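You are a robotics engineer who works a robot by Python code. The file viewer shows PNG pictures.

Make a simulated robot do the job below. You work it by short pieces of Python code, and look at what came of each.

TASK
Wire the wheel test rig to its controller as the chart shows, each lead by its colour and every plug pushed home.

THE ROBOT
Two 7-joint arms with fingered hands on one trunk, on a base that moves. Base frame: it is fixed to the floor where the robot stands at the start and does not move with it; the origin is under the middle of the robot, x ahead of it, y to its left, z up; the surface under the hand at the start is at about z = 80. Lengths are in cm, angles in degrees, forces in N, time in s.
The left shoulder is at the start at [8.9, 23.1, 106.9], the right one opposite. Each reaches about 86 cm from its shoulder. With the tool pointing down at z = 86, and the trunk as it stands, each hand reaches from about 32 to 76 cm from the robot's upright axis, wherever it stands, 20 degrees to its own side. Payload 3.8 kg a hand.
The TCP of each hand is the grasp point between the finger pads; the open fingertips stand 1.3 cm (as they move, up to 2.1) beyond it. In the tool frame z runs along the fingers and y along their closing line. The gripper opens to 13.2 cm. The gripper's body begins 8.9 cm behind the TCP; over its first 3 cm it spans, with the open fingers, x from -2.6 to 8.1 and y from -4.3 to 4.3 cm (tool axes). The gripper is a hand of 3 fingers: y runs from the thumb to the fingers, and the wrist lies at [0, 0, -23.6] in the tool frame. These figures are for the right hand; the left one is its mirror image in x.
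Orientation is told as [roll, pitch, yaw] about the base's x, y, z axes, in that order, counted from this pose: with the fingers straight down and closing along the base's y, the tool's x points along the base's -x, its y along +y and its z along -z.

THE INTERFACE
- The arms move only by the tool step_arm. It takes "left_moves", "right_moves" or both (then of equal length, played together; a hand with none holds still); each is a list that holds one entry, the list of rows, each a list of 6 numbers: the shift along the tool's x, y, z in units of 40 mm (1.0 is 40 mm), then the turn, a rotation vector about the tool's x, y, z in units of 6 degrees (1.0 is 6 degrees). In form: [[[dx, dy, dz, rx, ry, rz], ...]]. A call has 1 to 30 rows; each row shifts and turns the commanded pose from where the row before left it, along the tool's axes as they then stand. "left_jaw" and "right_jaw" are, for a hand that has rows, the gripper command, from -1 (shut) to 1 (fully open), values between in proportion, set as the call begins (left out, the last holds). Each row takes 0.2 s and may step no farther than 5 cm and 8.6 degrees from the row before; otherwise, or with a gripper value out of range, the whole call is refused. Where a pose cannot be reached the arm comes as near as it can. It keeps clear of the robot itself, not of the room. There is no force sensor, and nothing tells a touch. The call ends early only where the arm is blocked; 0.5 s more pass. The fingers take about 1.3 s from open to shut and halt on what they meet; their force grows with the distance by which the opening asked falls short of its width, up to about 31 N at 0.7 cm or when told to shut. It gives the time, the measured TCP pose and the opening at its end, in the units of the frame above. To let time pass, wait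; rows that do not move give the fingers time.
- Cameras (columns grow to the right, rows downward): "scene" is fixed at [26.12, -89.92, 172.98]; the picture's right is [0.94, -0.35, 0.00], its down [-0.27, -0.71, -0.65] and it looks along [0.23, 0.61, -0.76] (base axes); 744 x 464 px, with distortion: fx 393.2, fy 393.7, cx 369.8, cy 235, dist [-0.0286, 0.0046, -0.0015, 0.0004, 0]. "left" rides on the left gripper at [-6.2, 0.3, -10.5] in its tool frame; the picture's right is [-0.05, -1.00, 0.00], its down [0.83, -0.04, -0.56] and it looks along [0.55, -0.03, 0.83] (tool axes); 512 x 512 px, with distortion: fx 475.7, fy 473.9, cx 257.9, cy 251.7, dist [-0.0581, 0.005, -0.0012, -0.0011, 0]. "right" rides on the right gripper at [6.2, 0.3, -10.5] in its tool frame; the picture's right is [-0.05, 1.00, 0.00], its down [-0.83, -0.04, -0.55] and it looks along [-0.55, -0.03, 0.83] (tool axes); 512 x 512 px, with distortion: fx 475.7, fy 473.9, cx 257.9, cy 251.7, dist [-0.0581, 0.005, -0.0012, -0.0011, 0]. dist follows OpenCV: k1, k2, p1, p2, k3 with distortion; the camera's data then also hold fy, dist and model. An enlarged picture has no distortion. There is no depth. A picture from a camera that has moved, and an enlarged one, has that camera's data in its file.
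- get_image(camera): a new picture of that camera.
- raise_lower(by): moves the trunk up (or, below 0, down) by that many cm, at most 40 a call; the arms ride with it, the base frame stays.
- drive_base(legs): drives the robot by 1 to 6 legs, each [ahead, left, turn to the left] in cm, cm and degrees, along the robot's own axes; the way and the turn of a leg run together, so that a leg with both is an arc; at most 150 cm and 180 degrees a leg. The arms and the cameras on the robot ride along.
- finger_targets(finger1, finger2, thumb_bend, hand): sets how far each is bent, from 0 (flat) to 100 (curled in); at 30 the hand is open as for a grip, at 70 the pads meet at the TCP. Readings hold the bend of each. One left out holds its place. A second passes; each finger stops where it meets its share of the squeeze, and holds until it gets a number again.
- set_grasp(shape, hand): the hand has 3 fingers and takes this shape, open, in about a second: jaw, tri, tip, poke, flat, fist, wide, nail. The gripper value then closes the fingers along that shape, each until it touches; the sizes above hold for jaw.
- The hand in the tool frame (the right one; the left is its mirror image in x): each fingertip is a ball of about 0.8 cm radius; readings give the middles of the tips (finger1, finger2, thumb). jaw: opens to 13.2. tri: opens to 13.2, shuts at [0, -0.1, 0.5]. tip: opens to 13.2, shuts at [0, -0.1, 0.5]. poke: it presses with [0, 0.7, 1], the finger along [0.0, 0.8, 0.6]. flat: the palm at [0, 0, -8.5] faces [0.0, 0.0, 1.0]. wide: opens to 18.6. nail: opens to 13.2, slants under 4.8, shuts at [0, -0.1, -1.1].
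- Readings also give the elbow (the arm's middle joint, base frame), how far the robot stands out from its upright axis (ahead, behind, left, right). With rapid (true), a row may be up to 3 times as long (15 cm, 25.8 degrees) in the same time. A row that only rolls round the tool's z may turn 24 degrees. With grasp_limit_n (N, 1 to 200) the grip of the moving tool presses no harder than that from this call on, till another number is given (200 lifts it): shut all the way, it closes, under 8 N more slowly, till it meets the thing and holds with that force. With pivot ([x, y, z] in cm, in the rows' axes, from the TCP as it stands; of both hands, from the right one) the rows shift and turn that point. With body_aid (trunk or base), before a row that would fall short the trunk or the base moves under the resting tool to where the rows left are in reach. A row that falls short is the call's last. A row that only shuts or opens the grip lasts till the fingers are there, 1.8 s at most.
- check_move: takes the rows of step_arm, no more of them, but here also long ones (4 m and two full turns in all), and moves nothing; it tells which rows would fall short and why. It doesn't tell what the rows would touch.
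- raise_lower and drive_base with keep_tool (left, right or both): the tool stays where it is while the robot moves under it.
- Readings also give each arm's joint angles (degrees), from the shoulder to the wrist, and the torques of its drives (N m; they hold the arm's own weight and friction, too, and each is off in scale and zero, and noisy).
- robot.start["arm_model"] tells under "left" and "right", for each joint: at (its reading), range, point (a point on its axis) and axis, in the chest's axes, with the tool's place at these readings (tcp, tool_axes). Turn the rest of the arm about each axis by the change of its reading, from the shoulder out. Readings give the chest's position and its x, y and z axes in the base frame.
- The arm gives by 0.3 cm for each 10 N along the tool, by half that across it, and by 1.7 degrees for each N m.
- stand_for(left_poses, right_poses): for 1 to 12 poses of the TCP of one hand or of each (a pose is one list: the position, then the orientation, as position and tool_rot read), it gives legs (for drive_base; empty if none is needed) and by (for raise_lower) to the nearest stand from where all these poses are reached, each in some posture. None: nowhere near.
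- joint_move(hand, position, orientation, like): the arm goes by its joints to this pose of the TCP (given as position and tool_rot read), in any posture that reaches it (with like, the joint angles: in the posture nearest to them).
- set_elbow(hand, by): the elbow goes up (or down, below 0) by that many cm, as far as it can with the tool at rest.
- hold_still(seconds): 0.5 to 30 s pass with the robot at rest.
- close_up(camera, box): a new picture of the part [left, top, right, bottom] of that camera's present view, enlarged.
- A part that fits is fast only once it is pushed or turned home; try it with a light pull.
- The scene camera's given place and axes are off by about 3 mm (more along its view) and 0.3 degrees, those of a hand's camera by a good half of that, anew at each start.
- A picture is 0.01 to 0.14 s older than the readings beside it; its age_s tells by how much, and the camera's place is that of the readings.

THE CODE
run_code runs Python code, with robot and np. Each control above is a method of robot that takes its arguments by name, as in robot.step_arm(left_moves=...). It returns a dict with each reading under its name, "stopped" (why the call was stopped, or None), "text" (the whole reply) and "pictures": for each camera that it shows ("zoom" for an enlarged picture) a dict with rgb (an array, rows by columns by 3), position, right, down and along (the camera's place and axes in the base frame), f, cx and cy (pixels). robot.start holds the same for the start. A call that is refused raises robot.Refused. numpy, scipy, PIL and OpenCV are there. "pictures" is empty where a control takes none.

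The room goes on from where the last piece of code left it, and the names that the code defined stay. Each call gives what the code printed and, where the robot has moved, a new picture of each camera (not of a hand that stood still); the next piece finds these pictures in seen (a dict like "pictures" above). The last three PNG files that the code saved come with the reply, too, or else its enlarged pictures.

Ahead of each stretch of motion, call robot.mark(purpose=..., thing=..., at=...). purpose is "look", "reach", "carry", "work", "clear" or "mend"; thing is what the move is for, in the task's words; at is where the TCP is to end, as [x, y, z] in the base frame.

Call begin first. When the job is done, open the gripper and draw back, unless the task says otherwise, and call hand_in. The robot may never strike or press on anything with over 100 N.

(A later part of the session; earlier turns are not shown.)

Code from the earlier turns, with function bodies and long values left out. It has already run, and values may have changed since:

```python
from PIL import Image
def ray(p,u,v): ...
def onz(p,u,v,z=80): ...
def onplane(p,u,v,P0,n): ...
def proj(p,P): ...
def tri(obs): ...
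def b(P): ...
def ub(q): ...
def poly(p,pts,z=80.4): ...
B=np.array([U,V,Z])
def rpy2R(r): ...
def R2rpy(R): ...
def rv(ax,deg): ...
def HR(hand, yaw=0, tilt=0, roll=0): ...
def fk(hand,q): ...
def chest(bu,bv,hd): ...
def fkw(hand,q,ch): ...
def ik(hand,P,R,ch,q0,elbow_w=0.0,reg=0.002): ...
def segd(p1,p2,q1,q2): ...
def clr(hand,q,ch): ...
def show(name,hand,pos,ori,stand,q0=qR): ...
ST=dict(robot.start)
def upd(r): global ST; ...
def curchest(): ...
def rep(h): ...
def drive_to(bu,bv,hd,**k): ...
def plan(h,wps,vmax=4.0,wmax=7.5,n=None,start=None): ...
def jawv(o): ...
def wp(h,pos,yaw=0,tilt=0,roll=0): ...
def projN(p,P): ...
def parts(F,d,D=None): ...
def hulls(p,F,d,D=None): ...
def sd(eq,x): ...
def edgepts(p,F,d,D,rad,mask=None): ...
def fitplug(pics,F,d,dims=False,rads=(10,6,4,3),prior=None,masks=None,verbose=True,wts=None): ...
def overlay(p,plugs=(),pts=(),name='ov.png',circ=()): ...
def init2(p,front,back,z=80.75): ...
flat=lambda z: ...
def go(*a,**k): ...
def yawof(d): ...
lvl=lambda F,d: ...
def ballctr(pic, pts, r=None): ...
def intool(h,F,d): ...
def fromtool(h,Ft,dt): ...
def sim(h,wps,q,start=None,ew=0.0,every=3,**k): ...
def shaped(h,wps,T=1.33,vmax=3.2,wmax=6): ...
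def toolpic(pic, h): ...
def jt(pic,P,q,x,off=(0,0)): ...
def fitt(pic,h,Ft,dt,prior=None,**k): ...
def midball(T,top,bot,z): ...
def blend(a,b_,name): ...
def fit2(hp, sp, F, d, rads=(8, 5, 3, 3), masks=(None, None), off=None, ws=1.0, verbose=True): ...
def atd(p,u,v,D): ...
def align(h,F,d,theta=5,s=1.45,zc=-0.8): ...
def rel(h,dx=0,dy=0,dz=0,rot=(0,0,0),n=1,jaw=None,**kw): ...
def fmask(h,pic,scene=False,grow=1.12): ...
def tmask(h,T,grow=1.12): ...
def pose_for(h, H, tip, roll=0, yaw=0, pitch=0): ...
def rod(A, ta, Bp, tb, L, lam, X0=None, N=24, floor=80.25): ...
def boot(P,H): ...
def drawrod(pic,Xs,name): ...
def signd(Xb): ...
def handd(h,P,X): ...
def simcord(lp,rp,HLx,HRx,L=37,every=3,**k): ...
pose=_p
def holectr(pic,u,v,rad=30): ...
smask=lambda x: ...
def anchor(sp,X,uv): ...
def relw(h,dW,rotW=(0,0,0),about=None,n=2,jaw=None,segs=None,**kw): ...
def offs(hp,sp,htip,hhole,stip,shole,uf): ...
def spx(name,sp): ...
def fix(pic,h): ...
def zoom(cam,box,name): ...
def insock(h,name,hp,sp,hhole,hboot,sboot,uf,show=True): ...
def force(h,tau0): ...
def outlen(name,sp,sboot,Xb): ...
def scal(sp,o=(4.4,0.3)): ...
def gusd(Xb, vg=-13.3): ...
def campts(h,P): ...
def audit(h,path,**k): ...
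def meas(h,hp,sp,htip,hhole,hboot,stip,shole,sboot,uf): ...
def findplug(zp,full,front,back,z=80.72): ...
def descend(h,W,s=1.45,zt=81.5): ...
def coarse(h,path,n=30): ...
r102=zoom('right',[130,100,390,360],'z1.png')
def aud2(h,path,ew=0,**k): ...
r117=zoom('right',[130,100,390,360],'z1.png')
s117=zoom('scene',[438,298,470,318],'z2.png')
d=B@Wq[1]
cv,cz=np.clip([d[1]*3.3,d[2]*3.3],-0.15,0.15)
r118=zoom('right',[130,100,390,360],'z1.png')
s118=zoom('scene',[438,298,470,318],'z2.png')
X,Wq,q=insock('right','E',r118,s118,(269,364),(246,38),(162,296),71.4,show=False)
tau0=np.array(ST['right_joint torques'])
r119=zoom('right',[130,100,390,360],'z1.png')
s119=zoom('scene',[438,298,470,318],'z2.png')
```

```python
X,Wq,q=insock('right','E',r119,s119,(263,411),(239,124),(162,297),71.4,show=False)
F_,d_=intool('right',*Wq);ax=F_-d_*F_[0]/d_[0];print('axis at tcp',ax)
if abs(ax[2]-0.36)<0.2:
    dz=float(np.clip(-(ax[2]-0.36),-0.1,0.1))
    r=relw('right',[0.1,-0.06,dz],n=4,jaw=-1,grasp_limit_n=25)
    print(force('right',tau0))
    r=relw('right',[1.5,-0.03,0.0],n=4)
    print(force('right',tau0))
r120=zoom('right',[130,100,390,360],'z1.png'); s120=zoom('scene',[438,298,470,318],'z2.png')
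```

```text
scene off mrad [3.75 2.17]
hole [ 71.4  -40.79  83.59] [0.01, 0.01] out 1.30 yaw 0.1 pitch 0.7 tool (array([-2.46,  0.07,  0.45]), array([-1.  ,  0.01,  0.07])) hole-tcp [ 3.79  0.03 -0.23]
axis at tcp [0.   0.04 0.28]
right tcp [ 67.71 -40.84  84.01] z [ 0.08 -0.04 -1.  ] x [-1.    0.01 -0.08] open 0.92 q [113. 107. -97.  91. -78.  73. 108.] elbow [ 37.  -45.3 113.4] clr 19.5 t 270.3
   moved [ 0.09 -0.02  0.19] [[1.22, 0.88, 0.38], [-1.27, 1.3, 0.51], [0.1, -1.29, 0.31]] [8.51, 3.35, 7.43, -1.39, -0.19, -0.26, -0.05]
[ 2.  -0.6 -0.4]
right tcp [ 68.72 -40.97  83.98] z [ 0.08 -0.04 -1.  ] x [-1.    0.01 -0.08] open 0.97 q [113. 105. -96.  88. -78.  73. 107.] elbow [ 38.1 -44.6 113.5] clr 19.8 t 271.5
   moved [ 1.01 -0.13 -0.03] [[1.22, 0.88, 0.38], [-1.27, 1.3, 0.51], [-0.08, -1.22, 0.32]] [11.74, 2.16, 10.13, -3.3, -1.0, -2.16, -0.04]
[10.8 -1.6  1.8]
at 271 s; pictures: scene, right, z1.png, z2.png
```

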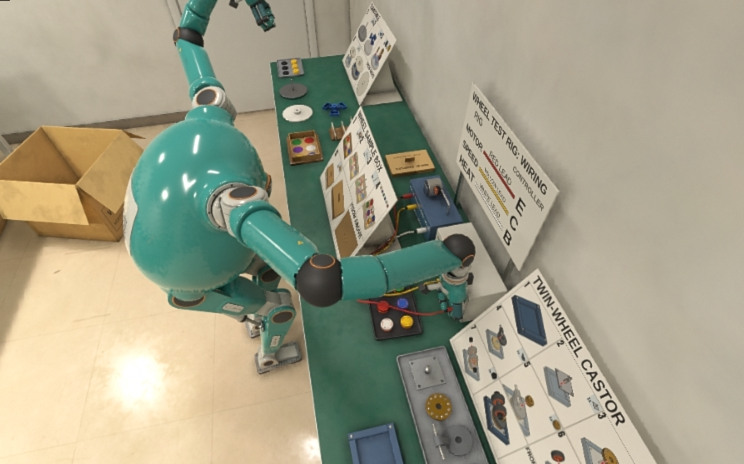

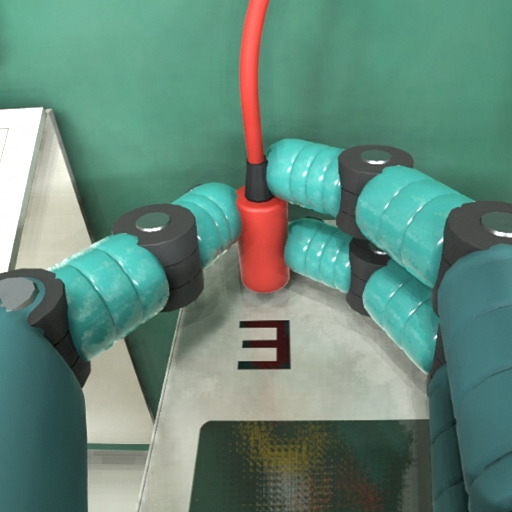

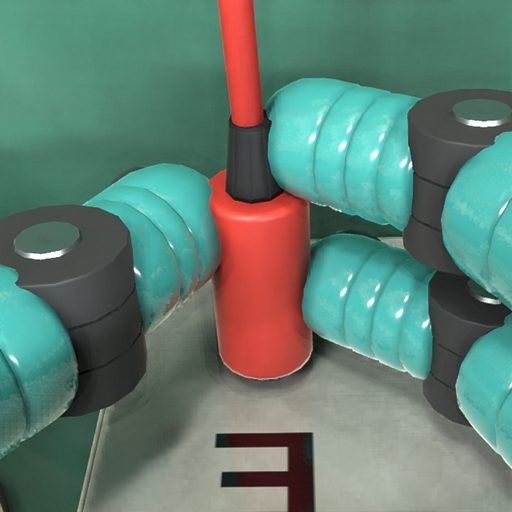

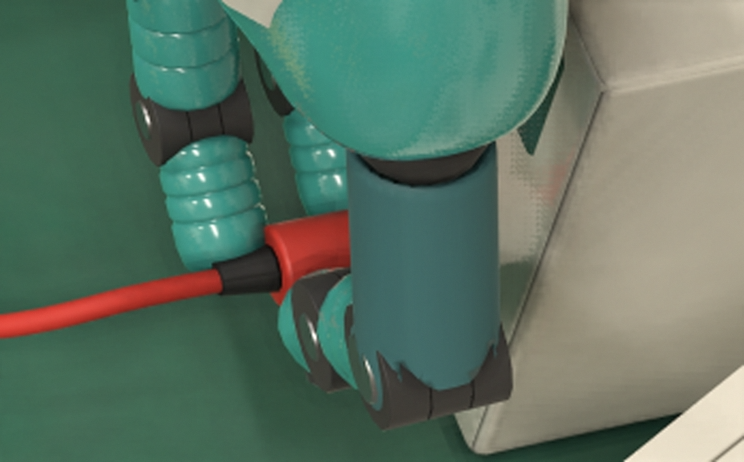

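```python
outlen('E',s120,(217,280),[71.4,-40.8,83.6])
r=relw('right',[0.78,0.04,-0.02],n=3)
print(force('right',tau0))
r121=zoom('right',[130,100,390,360],'z1.png'); s121=zoom('scene',[438,298,470,318],'z2.png')
```

```text
E out 0.31 side res 0.05
right tcp [ 69.17 -40.85  83.88] z [ 0.07 -0.04 -1.  ] x [-1.    0.01 -0.07] open 0.97 q [113. 103. -96.  86. -77.  74. 106.] elbow [ 39.  -44.4 113.1] clr 19.8 t 272.2
   moved [ 0.45  0.12 -0.1 ] [[1.22, 0.88, 0.38], [-1.27, 1.3, 0.51], [-0.08, -1.22, 0.32]] [13.68, 0.85, 11.97, -4.11, -1.4, -3.76, -0.03]
[17.8 -1.5  1.9]
at 272 s; pictures: scene, right, z1.png, z2.png
```

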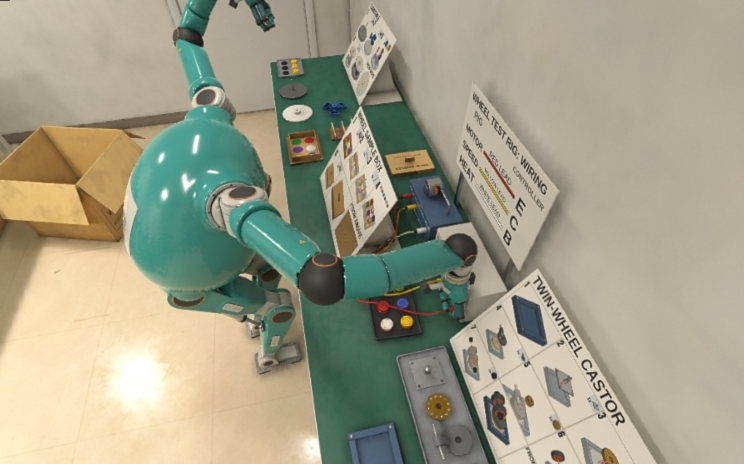

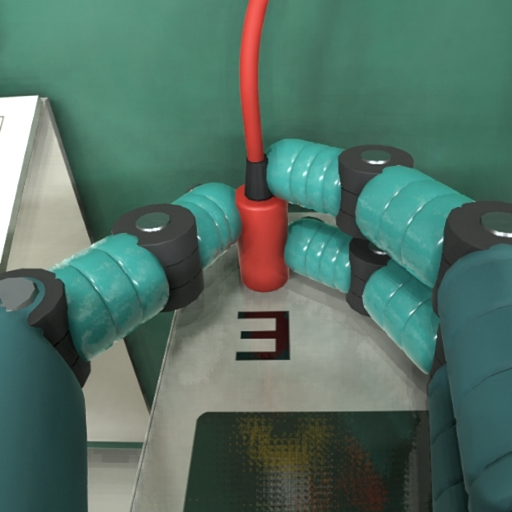

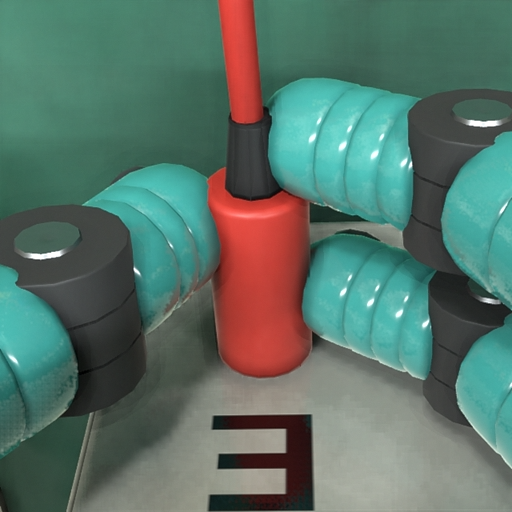

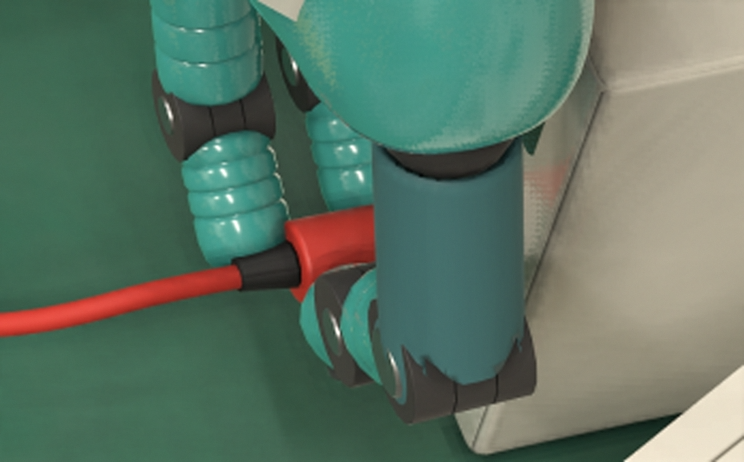

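```python
outlen('E',s121,(238,275),[71.4,-40.8,83.6])
r=relw('right',[0.15,0,0.0],n=1)
print(force('right',tau0))
s122=zoom('scene',[438,298,470,318],'z1.png')
r=relw('right',[-1.33,0,0.0],n=4)
print(force('right',tau0))
r123=zoom('right',[130,100,390,360],'z2.png'); s123=zoom('scene',[438,298,470,318],'z3.png')
```

```text
E out -0.07 side res 0.05
right tcp [ 69.2  -40.86  83.87] z [ 0.07 -0.04 -1.  ] x [-1.    0.01 -0.07] open 0.95 q [112. 103. -96.  86. -77.  74. 106.] elbow [ 38.7 -44.3 113.3] clr 19.9 t 272.7
   moved [ 0.03 -0.01 -0.01] [[1.22, 0.88, 0.38], [-1.27, 1.3, 0.51], [-0.08, -1.22, 0.32]] [14.46, 1.02, 12.55, -4.19, -1.6, -4.52, 0.04]
[20.9 -1.8  1.9]
right tcp [ 69.06 -40.78  83.93] z [ 0.09 -0.04 -1.  ] x [-1.    0.01 -0.09] open 0.97 q [112. 105. -96.  88. -78.  73. 107.] elbow [ 38.2 -44.9 113.7] clr 19.7 t 273.7
   moved [-0.14  0.08  0.06] [[1.22, 0.88, 0.38], [-1.27, 1.3, 0.51], [-0.08, -1.22, 0.32]] [9.41, 3.77, 8.29, -0.54, 0.23, -0.01, 0.01]
[0. 1. 3.]
at 274 s; pictures: scene, z1.png, z2.png, z3.png
```

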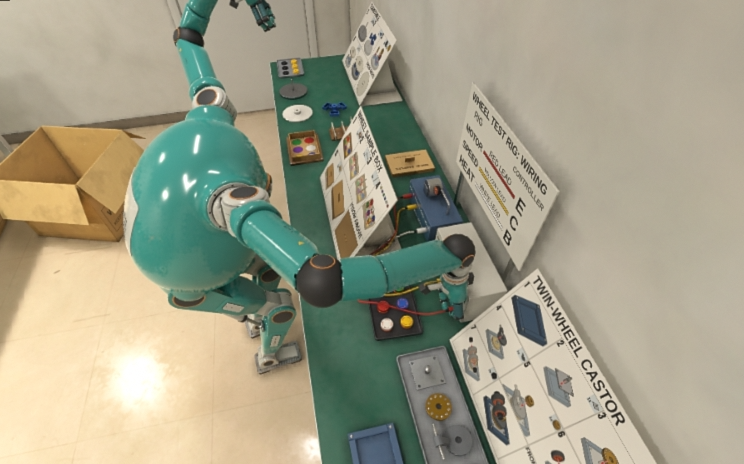

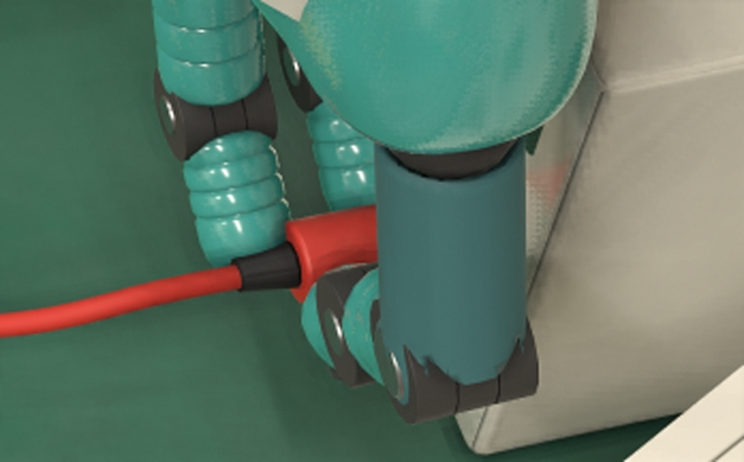

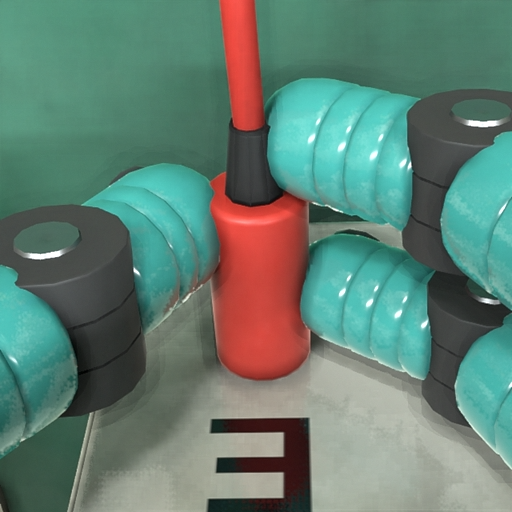

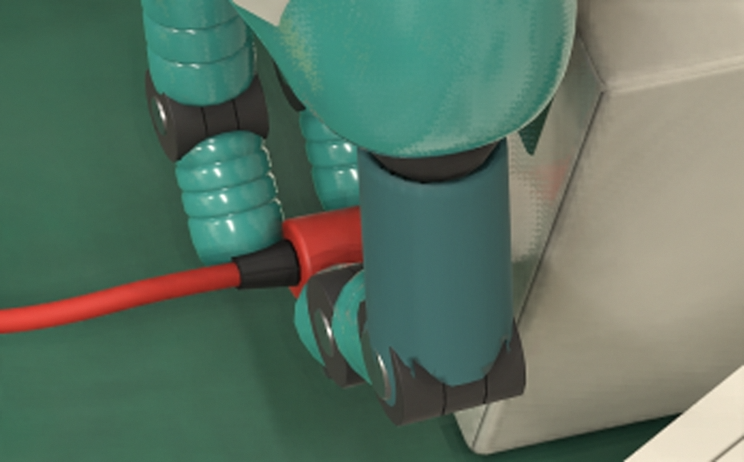

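```python
r=relw('right',[-0.14,-0.02,-0.05],n=1)
print(force('right',tau0))
s124=zoom('scene',[438,298,470,318],'z1.png')
pathH=[wp('right',[68.6,-40.8,88],0,5,-2),wp('right',[63,-43,95],-3,5,0),wp('right',[52,-50,99],-15,8,0),wp('right',[42,-56,100],-28,10,0)]
aud2('right',pathH);print(coarse('right',pathH))
```

```text
right tcp [ 69.04 -40.76  83.92] z [ 0.09 -0.04 -1.  ] x [-1.    0.01 -0.09] open 0.97 q [112. 105. -96.  88. -78.  72. 107.] elbow [ 38.2 -44.7 113.2] clr 19.7 t 274.1
   moved [-0.02  0.02 -0.01] [[1.22, 0.88, 0.38], [-1.27, 1.3, 0.51], [-0.08, -1.22, 0.32]] [8.01, 4.12, 7.03, 0.0, 0.49, 0.69, 0.01]
[-3.1  1.1  1.5]
0 [ 69.  -40.8  85.3] e0.0 [113. 105. -95.  88. -78.  75. 106.] elb [ 38. -45. 114.] clr 19.9 up 30.4 cam 17.7 fing 21.4
1 [ 68.6 -40.8  88.1] e0.0 [116. 107. -93.  88. -78.  79. 106.] elb [ 37. -45. 114.] clr 20.2 up 30.8 cam 17.5 fing 20.2
2 [ 66.9 -41.4  91.4] e0.0 [118. 110. -90.  89. -77.  85. 106.] elb [ 35. -46. 115.] clr 20.6 up 31.9 cam 17.9 fing 18.7
3 [ 64.1 -42.5  94.2] e0.0 [120. 115. -88.  92. -77.  89. 106.] elb [ 33. -46. 115.] clr 21.4 up 33.2 cam 19.2 fing 17.9
4 [ 61.4 -43.8  95.9] e0.0 [122. 120. -86.  95. -77.  92. 107.] elb [ 30. -47. 115.] clr 22.5 up 34.3 cam 20.8 fing 18.2
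5 [ 58.4 -45.7  97.3] e0.0 [122. 126. -84.  98. -77.  95. 108.] elb [ 27. -48. 115.] clr 24.5 up 35.2 cam 23.1 fing 19.6
6 [ 55.2 -47.9  98.3] e0.0 [123. 132. -83. 100. -77.  96. 108.] elb [ 23. -48. 114.] clr 27.0 up 35.6 cam 25.9 fing 21.9
7 [ 52. -50.  99.] e0.0 [123. 137. -82. 101. -77.  98. 107.] elb [ 20. -48. 114.] clr 29.8 up 35.6 cam 28.7 fing 24.4
8 [ 48.9 -51.9  99.5] e0.0 [123. 142. -81. 102. -78.  99. 107.] elb [ 17. -47. 113.] clr 32.6 up 35.6 cam 31.3 fing 26.9
9 [ 45.6 -53.9  99.8] e0.0 [127. 147. -81. 102. -80. 102. 107.] elb [ 15. -47. 112.] clr 35.6 up 35.6 cam 34.0 fing 29.6
10 [ 43.2 -55.3 100. ] e1.0 [143. 147. -84. 100. -90. 115. 108.] elb [ 16. -48. 107.] clr 37.8 up 35.8 cam 36.0 fing 31.7
11 [ 42. -56. 100.] e1.8 [141. 147. -83.  98. -90. 115. 107.] elb [ 16. -48. 108.] clr 38.8 up 35.8 cam 37.0 fing 32.7
every row is in reach
right fingertips at the last pose, as now bent (base frame): [[34.2, -59.5, 99.5], [36.3, -60.6, 99.8], [33.9, -61.9, 99.8]]
at 274 s; pictures: scene, z1.png
```

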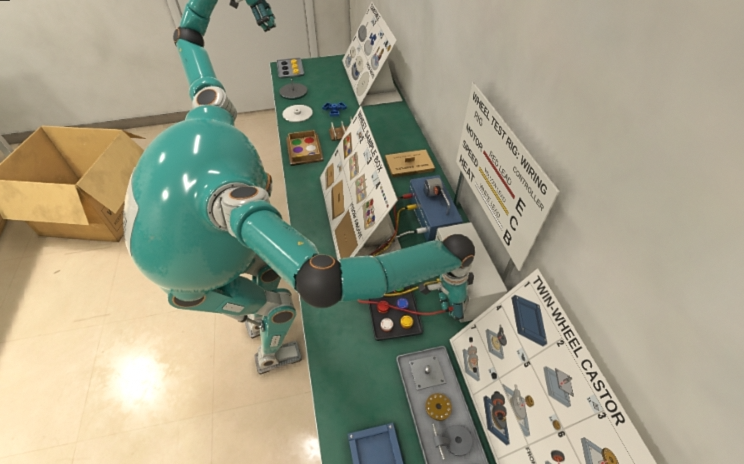

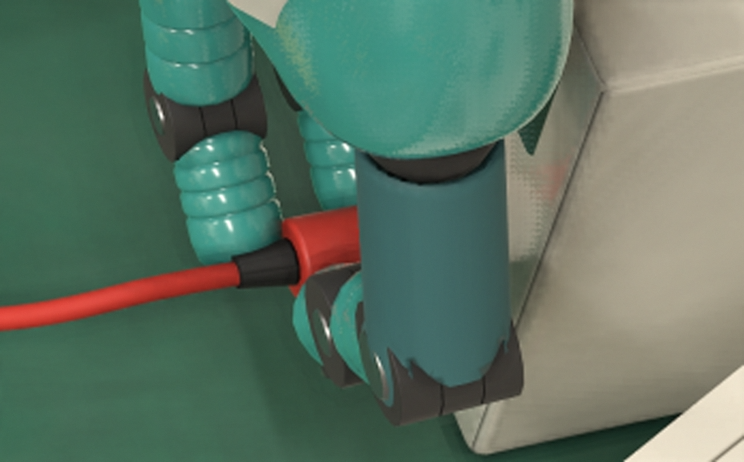

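```python
robot.mark(purpose='clear',thing='red plug in E',at=ub([48,-52,99.5]).tolist())
r=relw('right',[0.14,0,0],n=3,jaw=jawv(2.4))
if ST['right_opening']>2.0:
    r=go(right=[wp('right',[68.6,-40.8,87.5],0,5,-2),wp('right',[65,-41.8,92.5],-1,5,0)])
    r=go(right=[wp('right',[58,-45.5,97],-6,6,0),wp('right',[48,-52,99.5],-16,8,0)],rj=13.2)
s125=zoom('scene',[390,185,450,240],'z1.png')
s126=zoom('scene',[420,255,480,318],'z2.png')
s127=zoom('scene',[300,185,490,350],'z3.png')
```

```text
right tcp [ 68.83 -40.76  83.86] z [ 0.09 -0.04 -1.  ] x [-1.    0.01 -0.09] open 2.44 q [112. 105. -96.  88. -78.  73. 107.] elbow [ 38.2 -44.7 113.2] clr 19.7 t 275.5
   moved [-0.21  0.   -0.06] [[1.17, 1.99, 0.53], [-1.23, 1.95, 0.51], [-0.05, -2.06, 0.39]] [8.98, 3.64, 7.01, -1.03, -0.08, 0.14, -0.02]
right tcp [ 65.19 -41.96  92.49] z [ 0.09 -0.   -1.  ] x [-1.    0.01 -0.09] open 2.43 q [118. 114. -88.  92. -76.  87. 105.] elbow [ 33.9 -46.5 114.5] clr 21.1 t 276.6
   err [ 0.19 -0.16 -0.01] [ 0.  -0.   0.2]
right tcp [ 48.01 -51.99  99.57] z [ 0.14 -0.04 -0.99] x [-0.95  0.27 -0.14] open 12.99 q [126. 143. -81. 102. -78. 102. 104.] elbow [ 16.9 -47.3 112.1] clr 33.1 t 278.6
   err [0.01 0.01 0.07] [-0.03 -0.1  -0.  ]
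at 279 s; pictures: scene, right, z1.png, z2.png, z3.png
```

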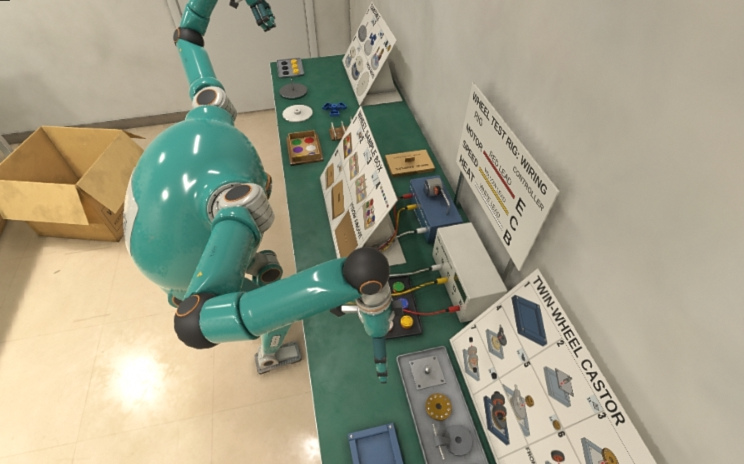

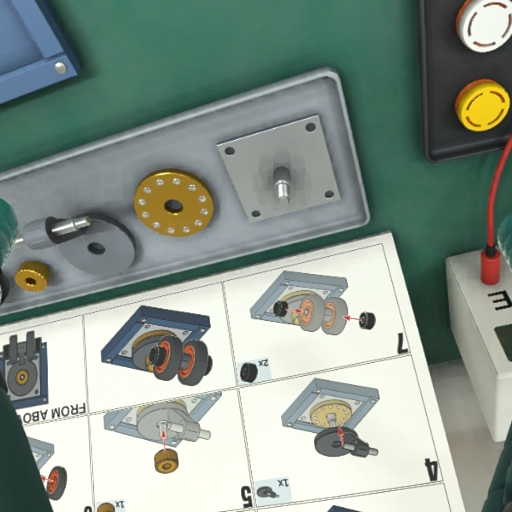

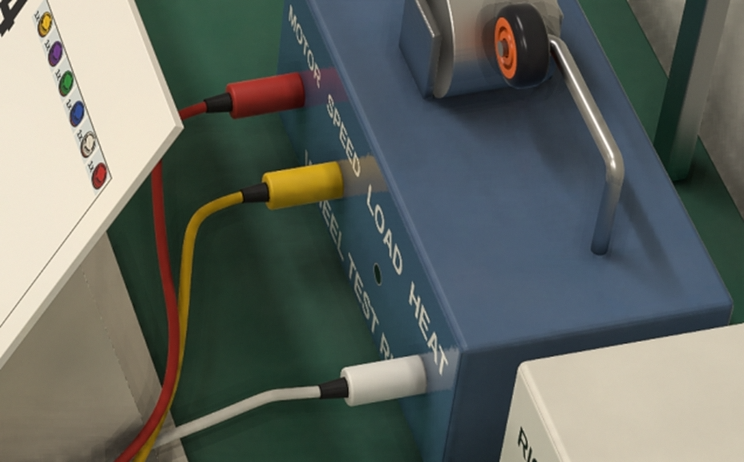

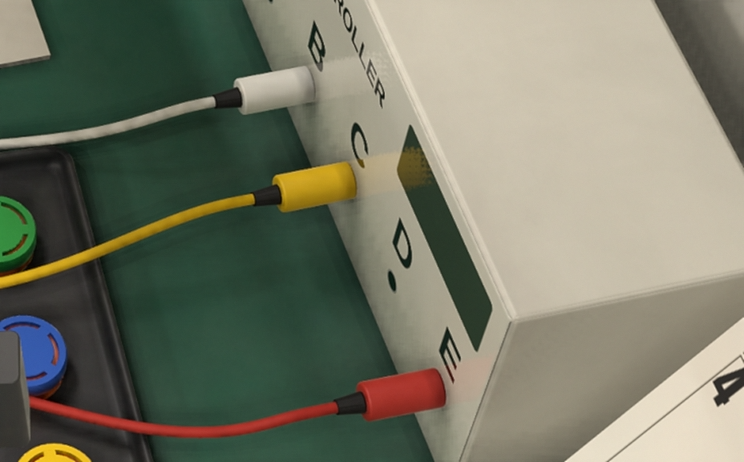

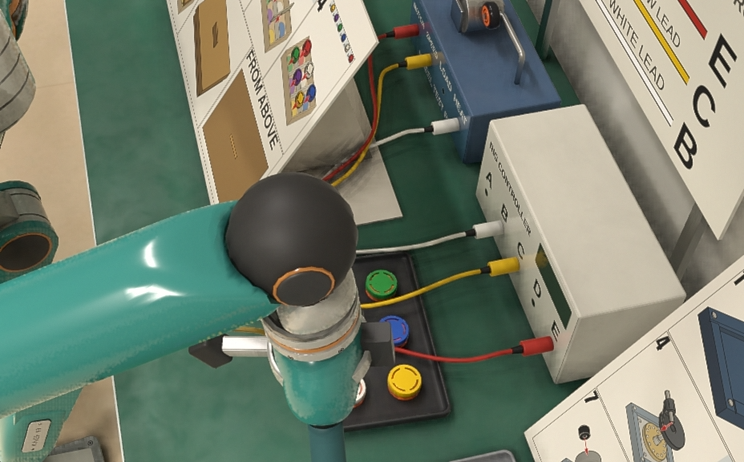

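```python
for n,sp,px,Xb in(('MOTOR',s125,(206,107),[71.6,1.65,83.85]),('SPEED',s125,(242,197),[71.6,-3.25,83.85]),('HEAT',s125,(320,392),[71.6,-13.35,83.85]),('B',s126,(215,102),[71.4,-27.26,83.65]),('C',s126,(253,198),[71.4,-31.8,83.65]),('E',s126,(336,407),[71.4,-40.8,83.6])):
    outlen(n,sp,px,Xb)
ch_=zoom('scene',[445,75,570,275],'z1.png')
a=robot.start['pictures']['scene']['rgb'];c=robot.get_image(camera='scene')['pictures']['scene']['rgb']
sheet=Image.new('RGB',(1500,1160))
sheet.paste(Image.fromarray(a[0:464,260:560]).resize((750,1160),Image.LANCZOS),(0,0));sheet.paste(Image.fromarray(c[0:464,260:560]).resize((750,1160),Image.LANCZOS),(750,0));sheet.save('z2.png')
Image.blend(Image.fromarray(a[0:464,260:560]),Image.fromarray(c[0:464,260:560]),0.5).resize((750,1160),Image.LANCZOS).save('z3.png')
```

```text
MOTOR out -0.06 side res 0.07
SPEED out -0.08 side res 0.01
HEAT out -0.07 side res 0.02
B out -0.08 side res 0.03
C out -0.06 side res 0.06
E out -0.03 side res 0.12
at 279 s; pictures: z1.png, z2.png, z3.png
```

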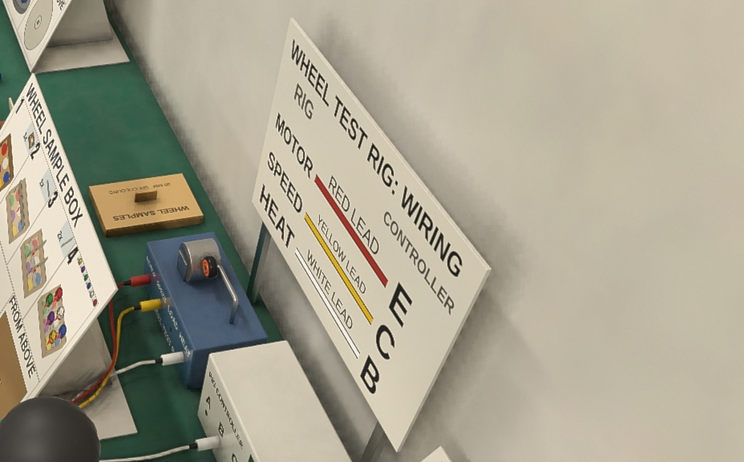

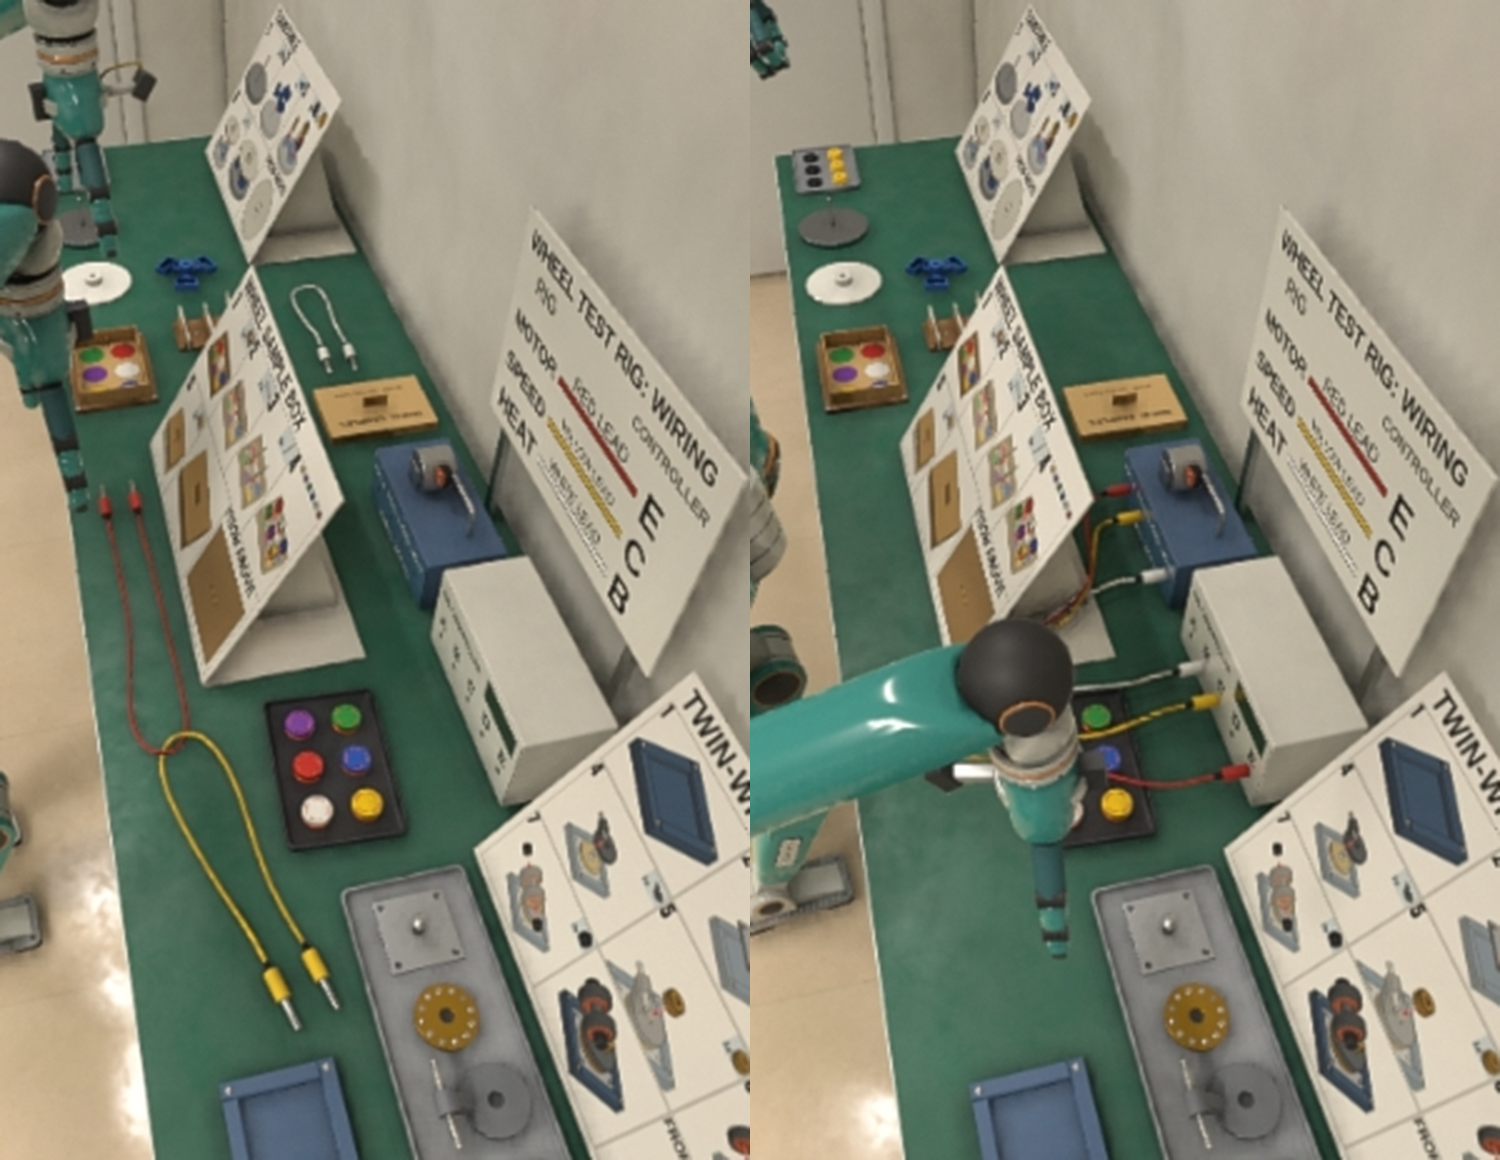

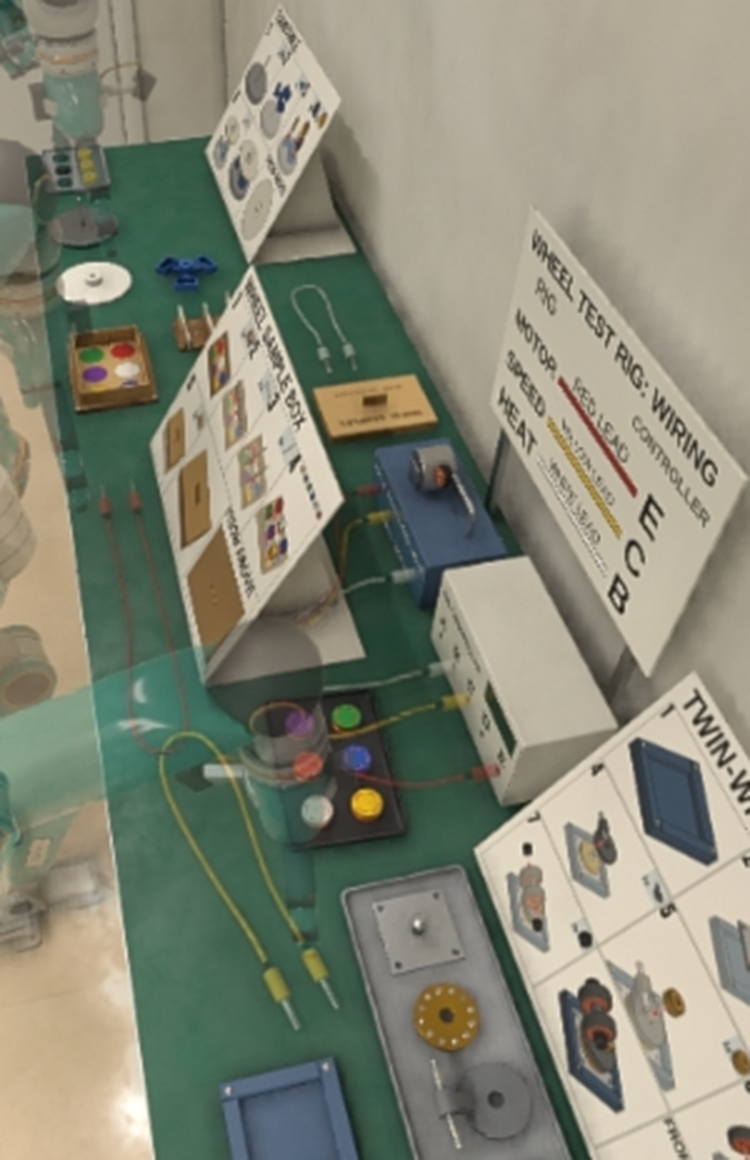

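```python
robot.mark(purpose='clear',thing='left hand',at=list(ST['left_position']))
r=rel('left',n=1,jaw=1)
s128=zoom('scene',[390,185,450,240],'z1.png')
s129=zoom('scene',[420,255,480,318],'z2.png')
print(np.abs(s128['rgb'].astype(float)-s125['rgb']).mean(),np.abs(s129['rgb'].astype(float)-s126['rgb']).mean())
```

```text
left tcp [ 38.04  58.88 117.06] z [ 0.41 -0.08 -0.91] x [ 0.89 -0.16  0.42] open 13.1 q [132. 121. -53.  95. -64. 114.  87.] elbow [  9.6  60.  115.3] clr 44.6 t 280.6
0.8202968626355723 0.9002195534453599
at 281 s; pictures: scene, left, z1.png, z2.png
```

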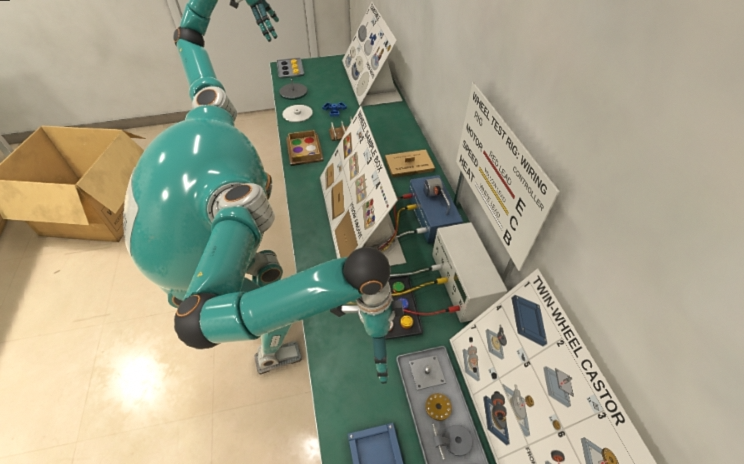

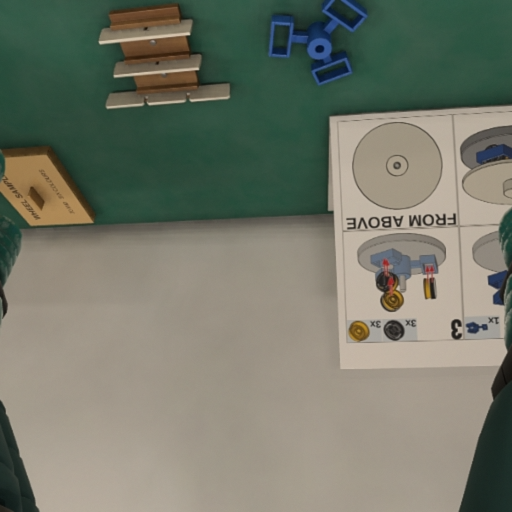

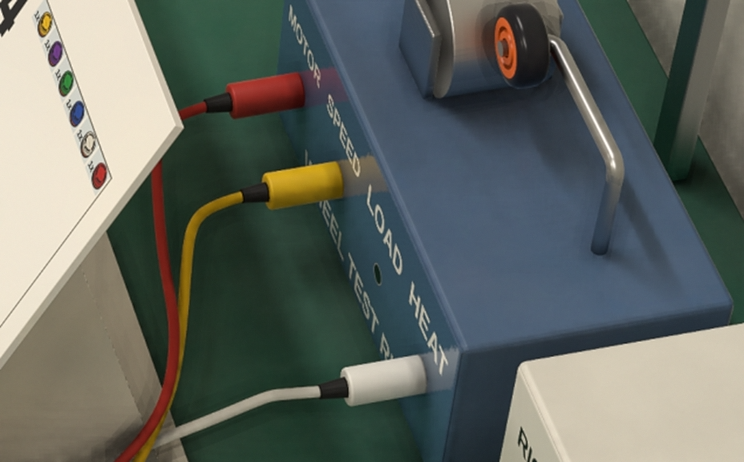

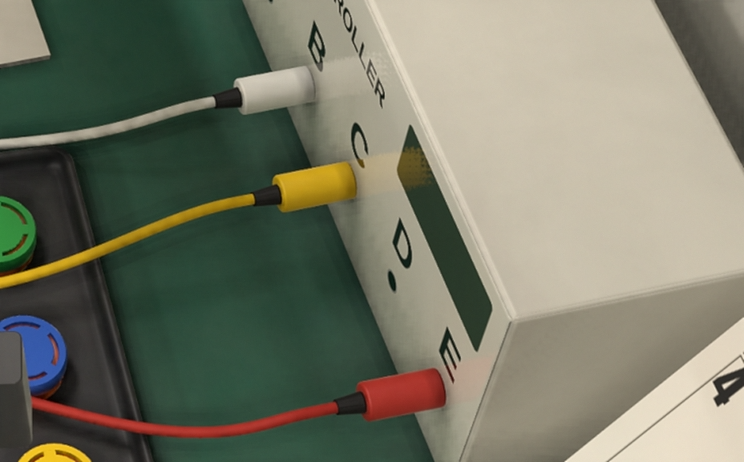

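Request:
hand_in()

```text
Handed in.
```

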